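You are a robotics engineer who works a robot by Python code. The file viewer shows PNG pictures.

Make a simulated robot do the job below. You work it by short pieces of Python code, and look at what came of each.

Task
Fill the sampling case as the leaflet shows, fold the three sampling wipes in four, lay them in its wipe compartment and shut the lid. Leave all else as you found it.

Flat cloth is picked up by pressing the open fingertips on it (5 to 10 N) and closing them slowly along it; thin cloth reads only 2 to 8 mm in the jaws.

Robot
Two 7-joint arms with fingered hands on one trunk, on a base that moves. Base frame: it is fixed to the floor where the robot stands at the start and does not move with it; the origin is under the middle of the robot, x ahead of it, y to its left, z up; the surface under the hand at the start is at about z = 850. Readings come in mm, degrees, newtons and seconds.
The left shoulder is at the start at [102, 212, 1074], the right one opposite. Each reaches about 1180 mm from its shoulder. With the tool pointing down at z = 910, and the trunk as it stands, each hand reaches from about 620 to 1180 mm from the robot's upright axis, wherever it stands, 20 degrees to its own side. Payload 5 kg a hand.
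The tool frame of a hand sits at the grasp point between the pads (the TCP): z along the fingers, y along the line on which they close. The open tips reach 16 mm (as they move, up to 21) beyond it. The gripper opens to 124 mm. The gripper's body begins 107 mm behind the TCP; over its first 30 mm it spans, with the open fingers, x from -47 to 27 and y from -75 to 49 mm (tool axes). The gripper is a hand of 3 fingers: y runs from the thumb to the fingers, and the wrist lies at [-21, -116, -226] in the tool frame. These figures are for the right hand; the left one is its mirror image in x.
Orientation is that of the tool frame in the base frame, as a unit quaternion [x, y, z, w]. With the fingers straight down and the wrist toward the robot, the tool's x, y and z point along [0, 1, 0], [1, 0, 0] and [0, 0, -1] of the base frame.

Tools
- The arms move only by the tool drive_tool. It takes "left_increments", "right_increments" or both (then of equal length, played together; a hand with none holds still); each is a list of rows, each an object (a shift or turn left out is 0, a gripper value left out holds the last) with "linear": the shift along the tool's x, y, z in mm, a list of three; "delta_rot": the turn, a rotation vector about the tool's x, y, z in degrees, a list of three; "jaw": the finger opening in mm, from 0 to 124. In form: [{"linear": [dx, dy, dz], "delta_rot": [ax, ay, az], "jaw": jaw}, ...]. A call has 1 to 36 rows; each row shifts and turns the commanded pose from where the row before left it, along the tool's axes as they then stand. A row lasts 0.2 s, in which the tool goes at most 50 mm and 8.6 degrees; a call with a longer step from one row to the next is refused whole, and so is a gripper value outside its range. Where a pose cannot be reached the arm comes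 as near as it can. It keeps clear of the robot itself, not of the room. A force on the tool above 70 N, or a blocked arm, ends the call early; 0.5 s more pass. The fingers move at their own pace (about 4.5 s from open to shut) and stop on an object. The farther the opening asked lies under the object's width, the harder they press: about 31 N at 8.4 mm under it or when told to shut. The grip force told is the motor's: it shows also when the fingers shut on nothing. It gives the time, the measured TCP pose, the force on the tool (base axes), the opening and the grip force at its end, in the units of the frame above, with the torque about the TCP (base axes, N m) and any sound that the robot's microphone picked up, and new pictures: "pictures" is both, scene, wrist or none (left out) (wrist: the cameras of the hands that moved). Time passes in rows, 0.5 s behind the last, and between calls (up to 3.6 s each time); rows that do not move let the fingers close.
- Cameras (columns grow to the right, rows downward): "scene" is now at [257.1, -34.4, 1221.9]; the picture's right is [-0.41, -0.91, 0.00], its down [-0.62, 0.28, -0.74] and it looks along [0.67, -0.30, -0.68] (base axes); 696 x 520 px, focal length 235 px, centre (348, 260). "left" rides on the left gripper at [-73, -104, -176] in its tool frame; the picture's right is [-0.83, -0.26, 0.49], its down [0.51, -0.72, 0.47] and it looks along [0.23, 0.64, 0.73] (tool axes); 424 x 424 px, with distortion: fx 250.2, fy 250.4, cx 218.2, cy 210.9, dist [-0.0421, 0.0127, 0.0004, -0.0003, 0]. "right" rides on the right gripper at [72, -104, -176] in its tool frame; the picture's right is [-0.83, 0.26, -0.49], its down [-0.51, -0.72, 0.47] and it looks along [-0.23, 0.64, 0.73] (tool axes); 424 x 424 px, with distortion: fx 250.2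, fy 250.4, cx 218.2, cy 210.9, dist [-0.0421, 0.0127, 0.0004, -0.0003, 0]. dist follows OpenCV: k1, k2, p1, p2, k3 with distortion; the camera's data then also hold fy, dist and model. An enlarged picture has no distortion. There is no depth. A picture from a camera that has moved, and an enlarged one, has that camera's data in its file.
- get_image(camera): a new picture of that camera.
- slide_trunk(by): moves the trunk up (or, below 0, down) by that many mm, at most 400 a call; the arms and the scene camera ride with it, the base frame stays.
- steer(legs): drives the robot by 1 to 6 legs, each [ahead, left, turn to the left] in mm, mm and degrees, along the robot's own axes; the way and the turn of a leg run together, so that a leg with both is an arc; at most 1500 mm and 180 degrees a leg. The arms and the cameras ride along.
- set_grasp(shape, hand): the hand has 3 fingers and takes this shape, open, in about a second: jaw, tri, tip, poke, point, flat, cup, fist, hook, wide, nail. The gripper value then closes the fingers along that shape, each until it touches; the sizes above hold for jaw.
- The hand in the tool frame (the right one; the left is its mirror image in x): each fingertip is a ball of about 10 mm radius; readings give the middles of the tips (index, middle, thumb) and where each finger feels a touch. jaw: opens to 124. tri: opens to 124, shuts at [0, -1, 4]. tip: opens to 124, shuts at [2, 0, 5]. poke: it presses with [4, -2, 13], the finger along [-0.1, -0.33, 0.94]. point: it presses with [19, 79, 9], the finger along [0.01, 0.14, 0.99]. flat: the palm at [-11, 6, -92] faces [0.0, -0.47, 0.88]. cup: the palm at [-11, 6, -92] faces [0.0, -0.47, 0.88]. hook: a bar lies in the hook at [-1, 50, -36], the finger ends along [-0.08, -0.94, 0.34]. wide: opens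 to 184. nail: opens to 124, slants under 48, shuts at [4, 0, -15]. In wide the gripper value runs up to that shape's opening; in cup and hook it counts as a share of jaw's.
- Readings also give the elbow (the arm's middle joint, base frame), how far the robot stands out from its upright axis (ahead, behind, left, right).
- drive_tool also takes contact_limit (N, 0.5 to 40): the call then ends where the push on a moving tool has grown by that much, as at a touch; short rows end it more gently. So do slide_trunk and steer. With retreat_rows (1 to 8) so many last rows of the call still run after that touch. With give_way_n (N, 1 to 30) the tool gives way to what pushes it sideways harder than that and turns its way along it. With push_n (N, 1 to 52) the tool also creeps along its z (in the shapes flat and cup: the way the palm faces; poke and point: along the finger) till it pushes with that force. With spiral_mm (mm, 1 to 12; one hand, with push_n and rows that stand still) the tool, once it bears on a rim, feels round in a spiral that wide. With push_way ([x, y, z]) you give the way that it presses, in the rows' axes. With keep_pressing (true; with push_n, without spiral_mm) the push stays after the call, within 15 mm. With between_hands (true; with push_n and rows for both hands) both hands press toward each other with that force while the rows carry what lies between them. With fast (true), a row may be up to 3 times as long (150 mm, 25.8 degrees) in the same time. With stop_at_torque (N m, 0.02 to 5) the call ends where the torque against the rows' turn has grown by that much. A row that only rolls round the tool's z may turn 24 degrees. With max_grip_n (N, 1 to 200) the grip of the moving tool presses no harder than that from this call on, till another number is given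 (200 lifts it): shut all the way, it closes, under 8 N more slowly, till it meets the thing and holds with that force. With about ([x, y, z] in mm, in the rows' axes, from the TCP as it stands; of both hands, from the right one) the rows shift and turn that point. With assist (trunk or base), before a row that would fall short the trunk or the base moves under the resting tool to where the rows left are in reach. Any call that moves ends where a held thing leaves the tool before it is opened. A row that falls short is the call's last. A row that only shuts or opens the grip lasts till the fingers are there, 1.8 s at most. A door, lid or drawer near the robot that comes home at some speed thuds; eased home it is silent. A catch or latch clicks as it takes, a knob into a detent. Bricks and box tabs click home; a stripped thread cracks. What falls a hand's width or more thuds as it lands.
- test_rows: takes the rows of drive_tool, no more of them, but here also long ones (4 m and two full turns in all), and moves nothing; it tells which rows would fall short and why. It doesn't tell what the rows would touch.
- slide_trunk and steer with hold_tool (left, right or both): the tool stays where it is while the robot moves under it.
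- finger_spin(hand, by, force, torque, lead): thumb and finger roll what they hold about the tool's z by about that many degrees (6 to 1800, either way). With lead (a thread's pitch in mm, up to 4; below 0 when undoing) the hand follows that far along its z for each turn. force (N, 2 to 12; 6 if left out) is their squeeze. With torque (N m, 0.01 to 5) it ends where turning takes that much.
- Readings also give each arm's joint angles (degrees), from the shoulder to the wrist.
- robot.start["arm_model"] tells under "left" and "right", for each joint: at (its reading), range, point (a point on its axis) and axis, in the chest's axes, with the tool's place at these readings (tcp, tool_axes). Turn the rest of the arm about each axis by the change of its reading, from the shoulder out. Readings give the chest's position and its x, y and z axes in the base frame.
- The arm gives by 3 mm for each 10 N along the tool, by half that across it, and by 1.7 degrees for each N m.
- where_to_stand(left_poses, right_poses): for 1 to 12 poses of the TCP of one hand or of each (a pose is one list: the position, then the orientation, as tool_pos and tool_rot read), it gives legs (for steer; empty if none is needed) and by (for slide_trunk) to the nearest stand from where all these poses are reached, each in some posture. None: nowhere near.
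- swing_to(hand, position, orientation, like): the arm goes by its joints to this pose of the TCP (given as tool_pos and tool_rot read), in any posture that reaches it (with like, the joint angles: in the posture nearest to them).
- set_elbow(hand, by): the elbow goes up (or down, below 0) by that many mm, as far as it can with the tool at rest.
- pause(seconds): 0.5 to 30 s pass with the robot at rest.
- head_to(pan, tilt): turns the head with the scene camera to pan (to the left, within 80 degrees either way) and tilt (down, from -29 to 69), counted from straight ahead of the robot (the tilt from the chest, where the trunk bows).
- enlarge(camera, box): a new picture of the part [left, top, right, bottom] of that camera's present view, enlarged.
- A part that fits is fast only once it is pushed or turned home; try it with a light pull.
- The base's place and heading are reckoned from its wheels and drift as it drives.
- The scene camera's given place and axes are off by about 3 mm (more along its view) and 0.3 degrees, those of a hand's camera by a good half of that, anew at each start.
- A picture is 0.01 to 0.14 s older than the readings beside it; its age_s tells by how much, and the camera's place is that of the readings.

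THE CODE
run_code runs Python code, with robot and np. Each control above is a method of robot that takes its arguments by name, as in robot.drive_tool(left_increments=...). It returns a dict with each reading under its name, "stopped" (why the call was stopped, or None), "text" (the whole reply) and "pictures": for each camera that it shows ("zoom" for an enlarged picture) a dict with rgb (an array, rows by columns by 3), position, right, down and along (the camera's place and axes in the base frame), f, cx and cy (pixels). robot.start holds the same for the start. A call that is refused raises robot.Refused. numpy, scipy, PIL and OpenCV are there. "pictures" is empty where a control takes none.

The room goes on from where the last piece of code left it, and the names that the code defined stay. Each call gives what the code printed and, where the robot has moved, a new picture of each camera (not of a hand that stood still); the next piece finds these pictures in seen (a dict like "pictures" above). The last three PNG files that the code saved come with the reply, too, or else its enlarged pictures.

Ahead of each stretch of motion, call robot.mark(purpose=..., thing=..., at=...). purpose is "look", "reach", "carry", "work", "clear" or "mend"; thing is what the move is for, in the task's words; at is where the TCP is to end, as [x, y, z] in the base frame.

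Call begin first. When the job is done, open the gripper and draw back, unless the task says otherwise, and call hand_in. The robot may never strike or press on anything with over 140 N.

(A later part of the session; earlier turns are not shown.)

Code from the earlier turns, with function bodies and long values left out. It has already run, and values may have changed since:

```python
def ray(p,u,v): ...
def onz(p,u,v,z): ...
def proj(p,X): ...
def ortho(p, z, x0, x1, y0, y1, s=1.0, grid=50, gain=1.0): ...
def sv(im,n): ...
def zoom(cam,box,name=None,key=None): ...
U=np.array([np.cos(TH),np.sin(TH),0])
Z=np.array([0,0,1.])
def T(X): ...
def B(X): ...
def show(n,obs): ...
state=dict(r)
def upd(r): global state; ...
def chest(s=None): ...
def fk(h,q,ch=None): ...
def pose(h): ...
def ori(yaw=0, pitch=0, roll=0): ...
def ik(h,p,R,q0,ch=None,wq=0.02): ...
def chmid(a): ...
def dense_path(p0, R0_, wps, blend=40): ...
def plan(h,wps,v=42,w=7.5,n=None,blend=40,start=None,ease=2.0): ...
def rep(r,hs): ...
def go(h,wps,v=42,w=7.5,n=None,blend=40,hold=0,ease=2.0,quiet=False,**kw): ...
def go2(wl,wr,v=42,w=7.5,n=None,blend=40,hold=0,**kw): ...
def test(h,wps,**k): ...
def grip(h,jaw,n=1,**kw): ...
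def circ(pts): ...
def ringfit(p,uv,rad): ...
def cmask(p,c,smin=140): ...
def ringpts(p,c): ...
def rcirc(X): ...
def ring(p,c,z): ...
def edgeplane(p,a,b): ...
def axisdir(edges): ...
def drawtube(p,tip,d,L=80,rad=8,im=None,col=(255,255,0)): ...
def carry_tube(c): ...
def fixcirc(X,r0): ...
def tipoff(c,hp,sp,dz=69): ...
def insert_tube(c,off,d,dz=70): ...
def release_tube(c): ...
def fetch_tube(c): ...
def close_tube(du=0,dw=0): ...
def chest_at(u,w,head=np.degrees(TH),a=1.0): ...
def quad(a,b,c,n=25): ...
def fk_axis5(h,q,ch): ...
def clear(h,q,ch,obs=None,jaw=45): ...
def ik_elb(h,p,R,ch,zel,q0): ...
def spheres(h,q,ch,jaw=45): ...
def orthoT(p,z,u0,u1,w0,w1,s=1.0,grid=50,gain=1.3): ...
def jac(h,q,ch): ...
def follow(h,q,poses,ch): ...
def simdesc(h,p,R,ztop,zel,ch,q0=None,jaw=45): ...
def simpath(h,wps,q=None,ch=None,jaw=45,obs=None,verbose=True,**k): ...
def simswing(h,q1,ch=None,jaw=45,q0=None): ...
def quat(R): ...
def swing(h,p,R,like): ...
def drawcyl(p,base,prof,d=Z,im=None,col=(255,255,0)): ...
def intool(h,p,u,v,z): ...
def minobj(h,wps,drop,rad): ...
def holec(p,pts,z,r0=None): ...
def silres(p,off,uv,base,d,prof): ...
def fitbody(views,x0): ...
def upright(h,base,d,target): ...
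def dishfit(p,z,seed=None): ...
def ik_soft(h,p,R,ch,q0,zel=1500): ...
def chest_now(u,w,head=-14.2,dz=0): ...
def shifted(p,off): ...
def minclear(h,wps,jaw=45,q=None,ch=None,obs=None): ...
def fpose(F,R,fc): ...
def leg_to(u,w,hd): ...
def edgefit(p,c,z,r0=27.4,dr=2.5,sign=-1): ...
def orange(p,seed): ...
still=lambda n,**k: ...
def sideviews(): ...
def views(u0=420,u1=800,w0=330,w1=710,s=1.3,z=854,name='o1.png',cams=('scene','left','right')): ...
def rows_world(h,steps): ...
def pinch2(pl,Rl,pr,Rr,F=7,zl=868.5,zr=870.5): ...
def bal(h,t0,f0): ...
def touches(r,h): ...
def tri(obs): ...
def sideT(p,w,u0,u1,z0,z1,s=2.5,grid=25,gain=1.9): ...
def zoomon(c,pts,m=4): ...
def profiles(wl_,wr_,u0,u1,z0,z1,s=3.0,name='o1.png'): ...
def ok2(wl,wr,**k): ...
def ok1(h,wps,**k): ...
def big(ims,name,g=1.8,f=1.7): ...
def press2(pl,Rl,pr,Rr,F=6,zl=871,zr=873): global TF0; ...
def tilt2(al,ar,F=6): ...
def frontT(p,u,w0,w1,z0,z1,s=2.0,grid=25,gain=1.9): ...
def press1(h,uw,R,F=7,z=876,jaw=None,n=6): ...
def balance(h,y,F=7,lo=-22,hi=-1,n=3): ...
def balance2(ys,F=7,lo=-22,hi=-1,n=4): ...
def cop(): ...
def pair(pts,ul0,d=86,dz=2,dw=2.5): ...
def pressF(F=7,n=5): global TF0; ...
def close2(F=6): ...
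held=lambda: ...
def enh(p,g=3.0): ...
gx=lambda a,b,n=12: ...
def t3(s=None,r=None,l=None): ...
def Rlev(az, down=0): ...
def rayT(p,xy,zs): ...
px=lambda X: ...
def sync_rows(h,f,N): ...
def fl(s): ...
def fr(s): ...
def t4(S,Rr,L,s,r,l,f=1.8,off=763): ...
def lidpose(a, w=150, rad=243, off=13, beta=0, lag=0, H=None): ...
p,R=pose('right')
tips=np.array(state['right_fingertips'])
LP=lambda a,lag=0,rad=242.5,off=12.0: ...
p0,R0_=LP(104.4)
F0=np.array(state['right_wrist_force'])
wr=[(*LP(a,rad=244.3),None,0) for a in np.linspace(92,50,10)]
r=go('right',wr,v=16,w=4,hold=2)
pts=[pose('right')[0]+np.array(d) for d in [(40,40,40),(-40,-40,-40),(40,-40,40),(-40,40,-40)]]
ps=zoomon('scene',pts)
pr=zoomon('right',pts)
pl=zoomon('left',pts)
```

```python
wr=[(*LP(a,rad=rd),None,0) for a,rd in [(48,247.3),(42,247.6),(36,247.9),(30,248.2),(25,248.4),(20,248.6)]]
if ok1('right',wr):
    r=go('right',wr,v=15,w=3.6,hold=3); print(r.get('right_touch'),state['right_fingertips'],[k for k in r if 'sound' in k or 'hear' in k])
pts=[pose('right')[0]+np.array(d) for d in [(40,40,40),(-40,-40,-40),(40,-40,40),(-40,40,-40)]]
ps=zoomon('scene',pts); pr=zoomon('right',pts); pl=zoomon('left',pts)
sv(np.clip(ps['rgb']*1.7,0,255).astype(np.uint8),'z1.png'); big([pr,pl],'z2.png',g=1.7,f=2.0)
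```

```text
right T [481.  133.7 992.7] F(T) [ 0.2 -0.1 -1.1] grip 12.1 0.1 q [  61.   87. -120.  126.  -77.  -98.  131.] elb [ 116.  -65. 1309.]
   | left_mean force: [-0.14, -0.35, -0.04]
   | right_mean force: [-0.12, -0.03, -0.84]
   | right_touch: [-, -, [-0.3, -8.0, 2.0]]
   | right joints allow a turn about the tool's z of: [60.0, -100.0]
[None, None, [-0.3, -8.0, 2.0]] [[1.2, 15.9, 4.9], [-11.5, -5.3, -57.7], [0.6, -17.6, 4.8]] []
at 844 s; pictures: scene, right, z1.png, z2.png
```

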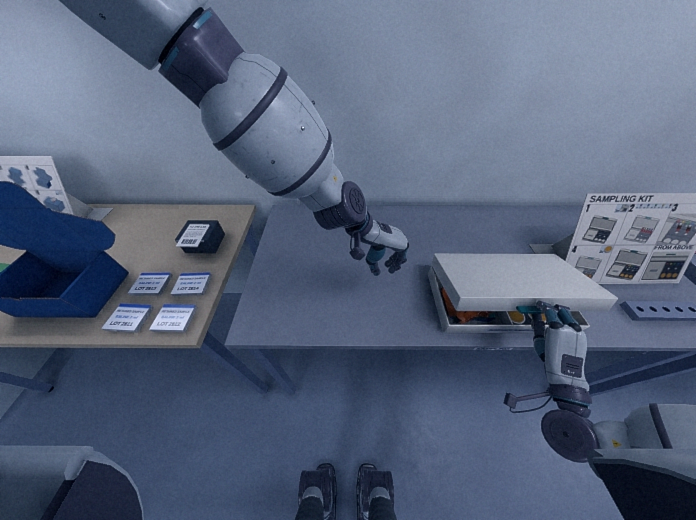

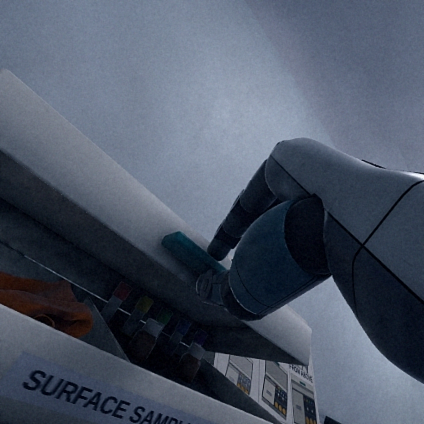

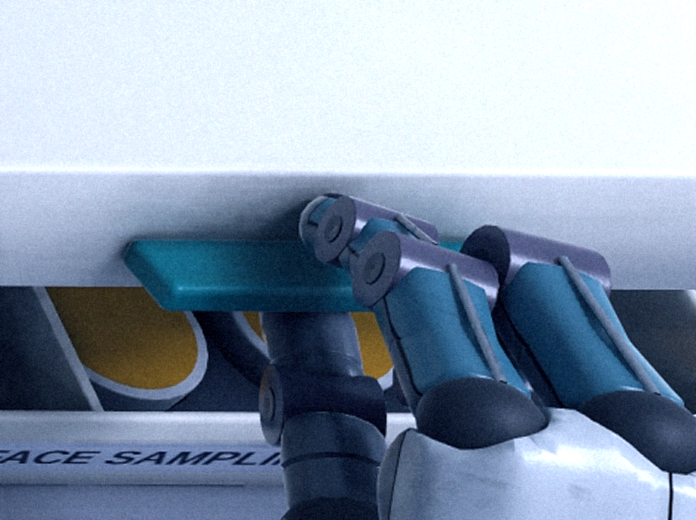

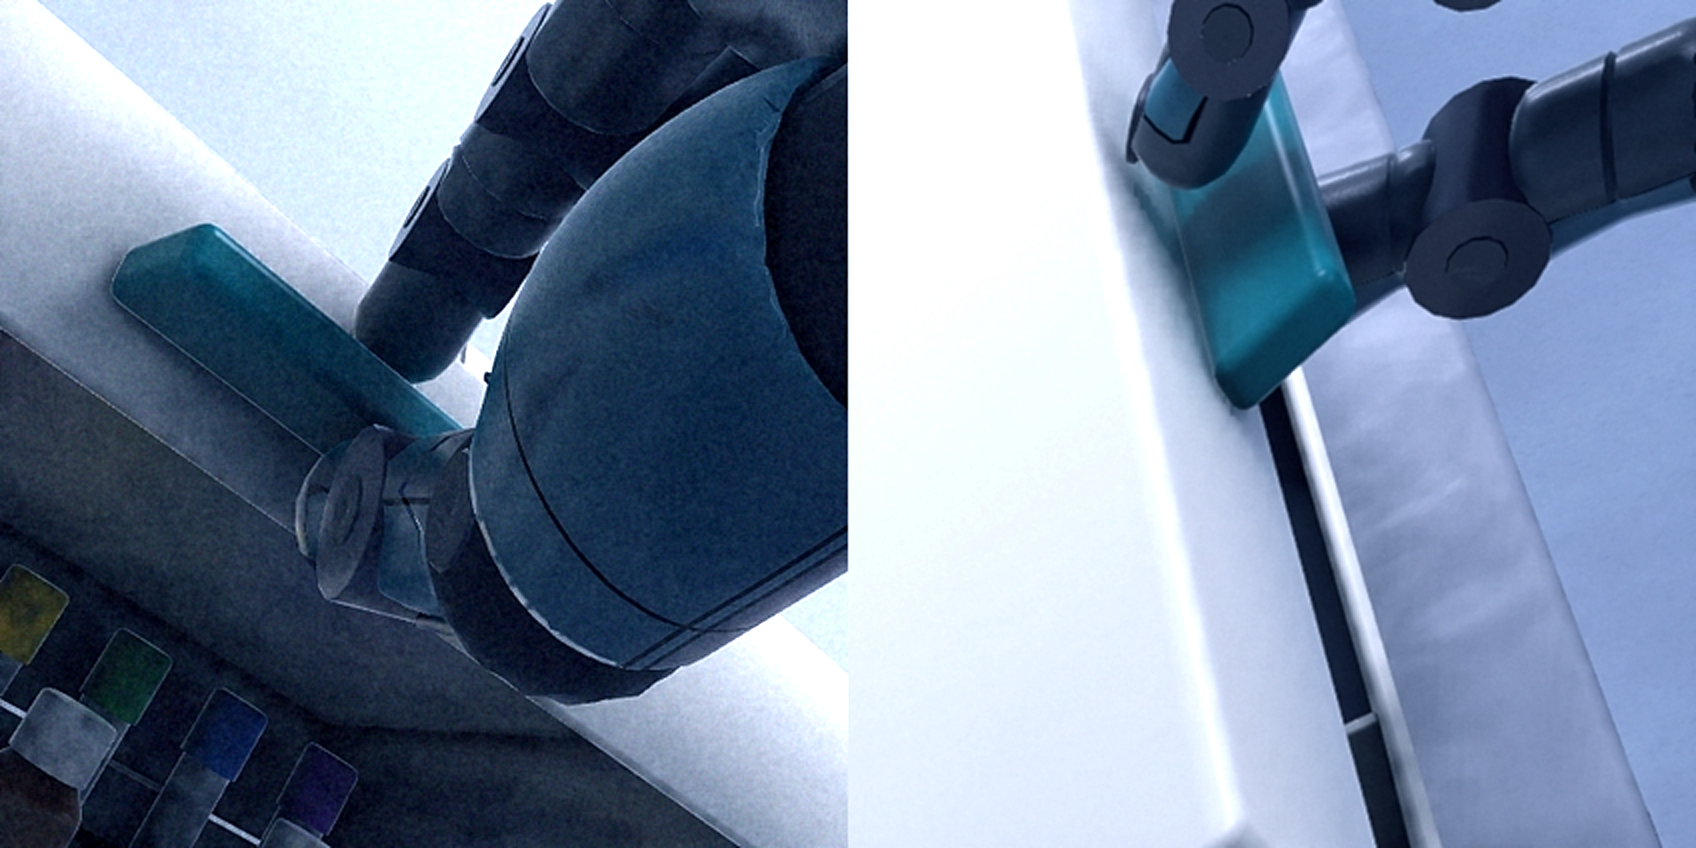

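```python
robot.mark(purpose='work',thing='lid of the sampling case',at=LP(0,7,rad=248.5)[0].tolist())
wr=[(*LP(a,lag=lg,rad=248.6),None,0) for a,lg in [(16,1.5),(12,3),(8,4.5),(4,6)]]
w2=[(*LP(a,lag=lg,rad=248.6),None,0) for a,lg in [(0,7.5),(-2.5,9)]]
if ok1('right',wr+w2):
    r=go('right',wr,v=14,w=3,ease=1.0); print(r.get('right_touch'))
    r=go('right',w2,v=4,w=1.5,ease=0.5,contact_limit=5); print(r['text'][-900:])
ps=zoomon('scene',[B([450,350,850]),B([720,-80,950]),B([450,-80,850]),B([720,350,950])]); pr=robot.get_image(camera='right')['pictures']['right']; pl=zoomon('left',[B([470,340,850]),B([720,340,950]),B([470,100,950]),B([720,100,950])])
sv(np.clip(ps['rgb']*1.4,0,255).astype(np.uint8),'z1.png'); big([pr,pl],'z2.png',g=1.6,f=2.0)
```

```text
right T [461.9 135.5 926.1] F(T) [ 1.   0.  -2.5] grip 11.0 0.1 q [  45.   75. -110.  112.  -83. -113.  136.] elb [ 156.  -43. 1224.]
   | right_touch: [-, -, [0.0, -9.9, 2.7]]
   | right joints allow a turn about the tool's z of: [50.0, -280.0]
   | heard: click
[None, None, [0.0, -9.9, 2.7]]
STOPPED: stopped in row 7 (right hand): the force on the tool changed by as much as was asked; the commanded pose now lies on the row's line, as far along as the tool got
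right T [460.8 135.3 912.6] F(T) [ 0.7 -0.1  6. ] grip 13.2 0.0 q [  34.   73.  -98.  108.  -86. -113.  137.] elb [ 143.  -38. 1199.]
   | right_touch: [[1.3, 11.7, 7.3], -, -]
   | right joints allow a turn about the tool's z of: [50.0, -290.0]
   | stopped in row 7 (right hand): the force on the tool changed by as much as was asked; the commanded pose now lies on the row's line, as far along as the tool got
: [0.647, 0.374, 0.311, 0.588]
right_wrist_force: [0.6, -0.3, 6.0]
right_torque: [0.01, 0.07, -0.04]
right_grip_width: 13.2
right_grip_force: 0.0
right_shape: tip
right_fingertips: [[2.2, 18.0, 4.9], [-11.5, -5.3, -57.7], [0.4, -17.2, 3.9]]
right_touch: [[1.3, 11.7, 7.3], -, -]
right_joint angles: [33.5, 73.3, -98.1, 108.2, -85.9, -113.4, 137.1]
right_elbow: [129.1, -71.1, 1199.0]
right joints allow a turn about the tool's z of: [50.0, -290.0]
trunk travel left (down, up): [-542.0, 21.0]
robot x, y, heading: [216.2, 587.4, -14.4]
stands out: [600.0, 260.0, 350.0, 740.0]
chest position: [216.5, 588.7, 1363.8]
chest axes: [[0.9484, -0.2426, -0.2042], [0.2477, 0.9688, -0.0004], [0.1979, -0.0502, 0.9789]]
head pan, tilt: [0.0, 50.0]
stopped in row 7 (right hand): the force on the tool changed by as much as was asked; the commanded pose now lies on the row's line, as far along as the tool got
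at 847 s; pictures: scene, right, z1.png, z2.png
```

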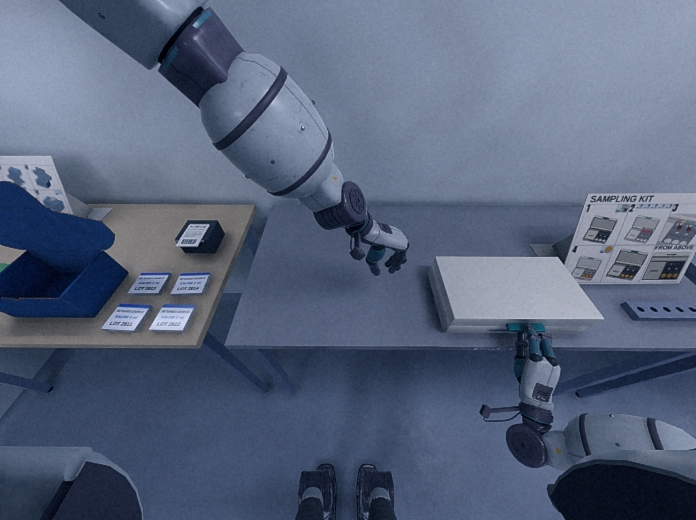

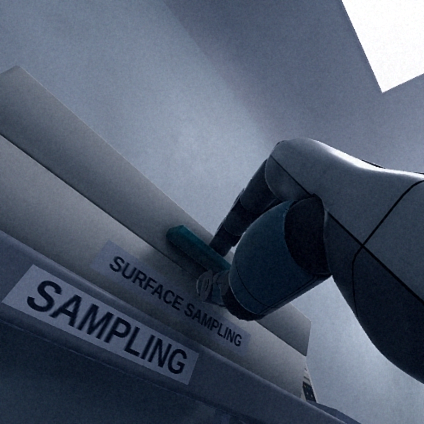

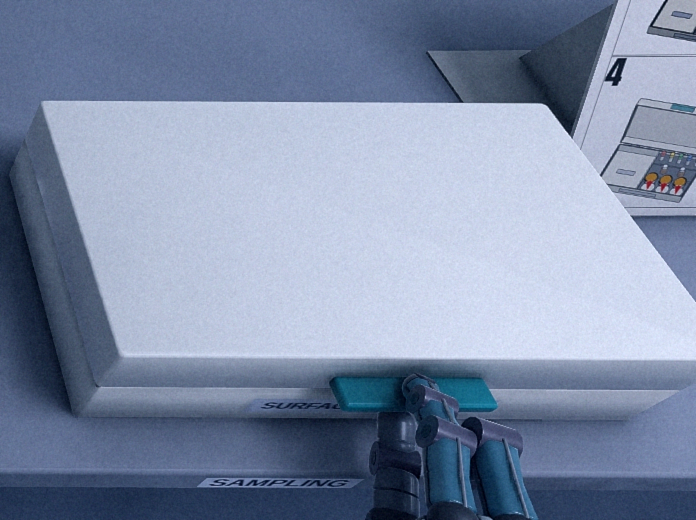

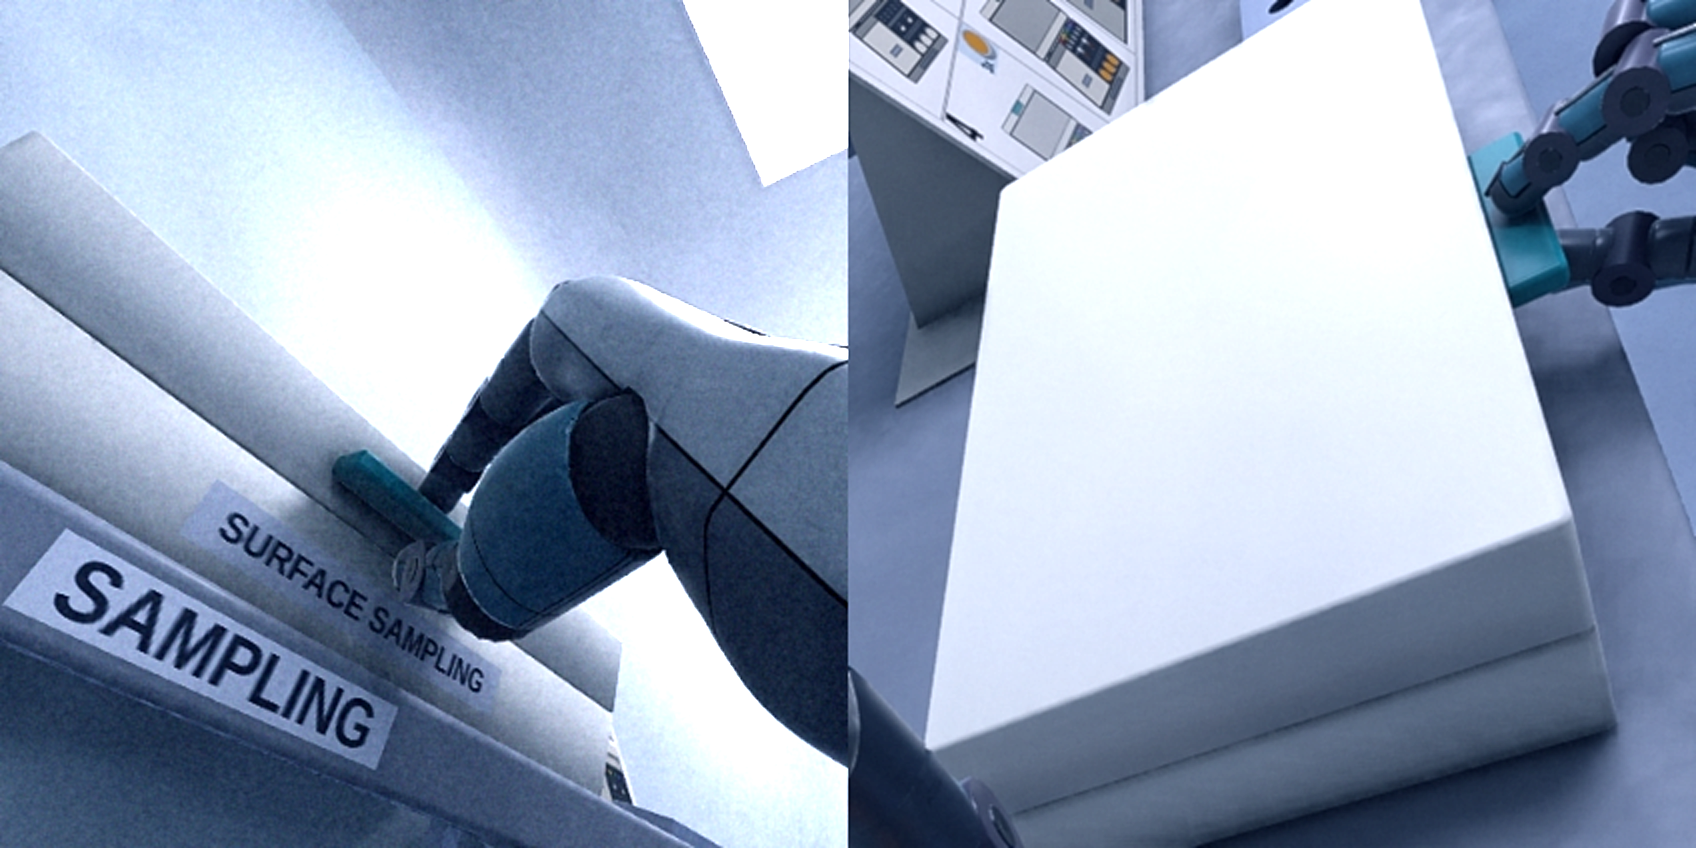

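```python
p,R=pose('right')
robot.mark(purpose='clear',thing='lid of the sampling case',at=B([400,140,1030]).tolist())
r=upd(robot.drive_tool(right_increments=rows_world('right',[(Z*2,26),(0*Z,26),(0*Z,26)]),max_grip_n=200)); print(state['right_wrist_force'],state['right_grip_width'])
p,R=pose('right')
wr=[(p-U*48+Z*6,R,None,15),(B([395,130,985]),ori(0,66,-18),None,25),(B([400,120,1040]),ori(0,55,-18),110,0)]
wl=[(B([590,540,1030]),ori(-66,0),110,30),(B([530,660,1080]),ori(-45,-5),None,0)]
if ok2(wl,wr,v=24,w=5):
    r=go2(wl,wr,v=24,w=5,hold=10); print([k for k in r if 'heard' in k],state['left_grip_width'],state['right_grip_width'])
ps=zoomon('scene',[B([450,350,850]),B([720,-80,950]),B([450,-80,850]),B([720,350,950])]); sv(np.clip(ps['rgb']*1.4,0,255).astype(np.uint8),'z1.png')
S=robot.get_image(camera='scene')['pictures']['scene']; sv(np.clip(np.hstack([robot.start['pictures']['scene']['rgb'],S['rgb']])*1.3,0,255).astype(np.uint8),'z2.png')
```

```text
[0.4, -0.5, 0.8] 28.6
left T [ 530.2  660.  1080.1] F(T) [ 0.3 -0.3  0.3] grip 110.4 0.1 q [ 146.   28. -147.  137.   48.  -26.   84.] elb [ 419. 1040. 1638.]
right T [ 400.   119.7 1040.1] F(T) [ 0.1 -0.3  0.9] grip 109.8 0.0 q [ 25. 104. -90. 140. -72. -91. 132.] elb [  65.  -61. 1439.]
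   | left_mean force: [0.19, -0.49, 0.26]
   | right_mean force: [0.05, -0.25, 0.79]
   | left joints allow a turn about the tool's z of: [10.0, -150.0]
   | right joints allow a turn about the tool's z of: [30.0, -130.0]
[] 110.4 109.8
at 852 s; pictures: scene, right, left, z1.png, z2.png
```

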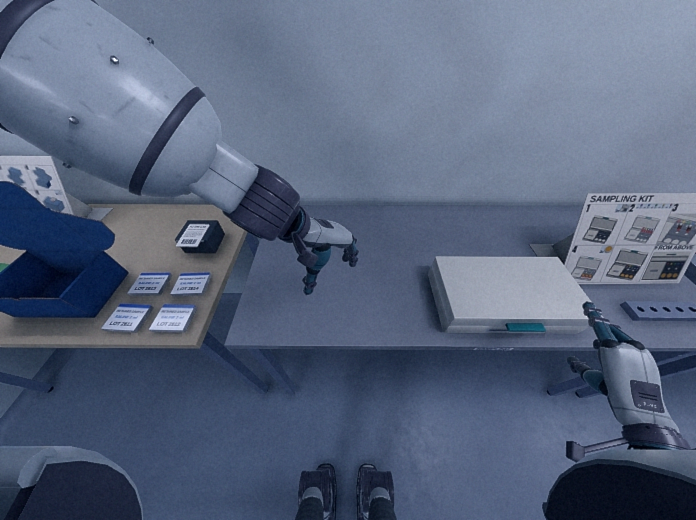

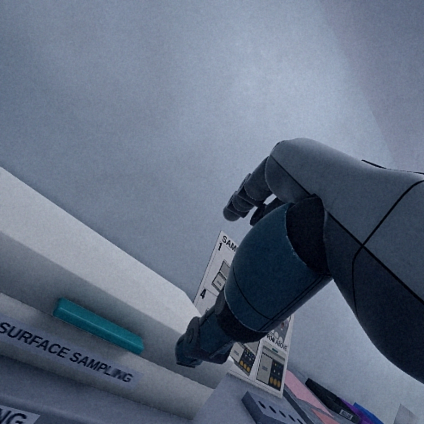

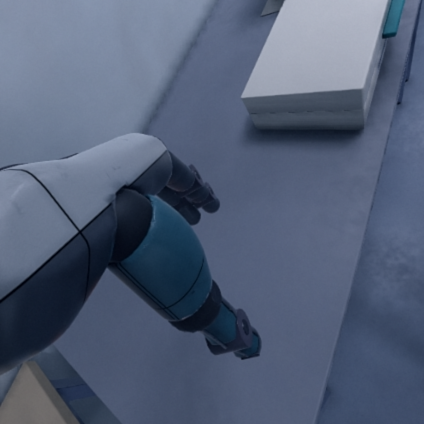

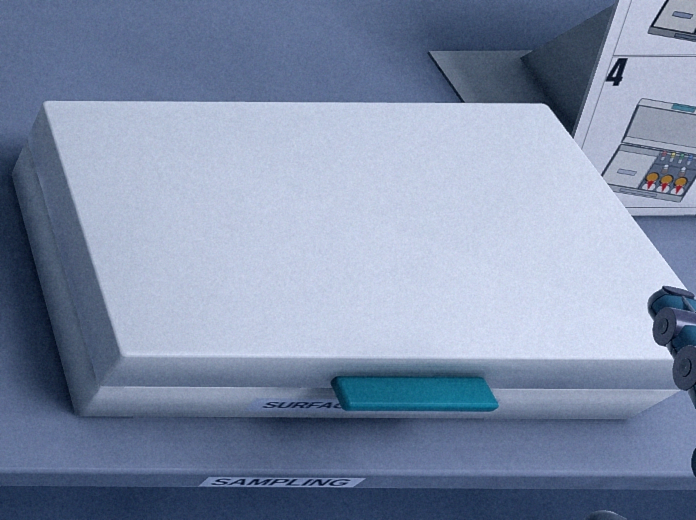

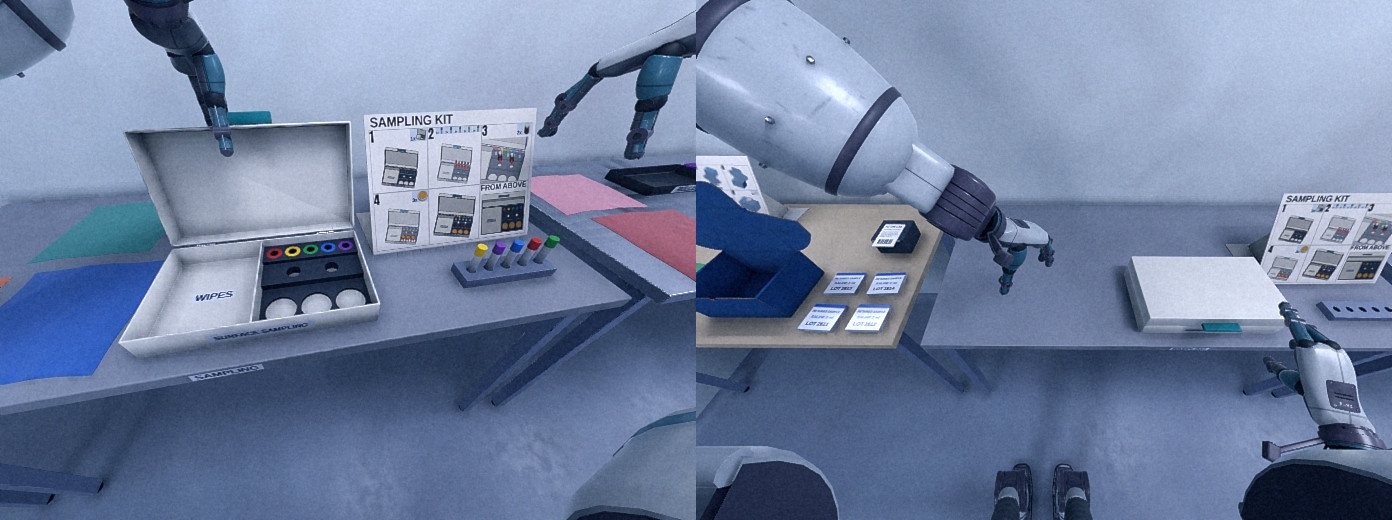

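Request:
hand_in()

```text
Handed in.
```

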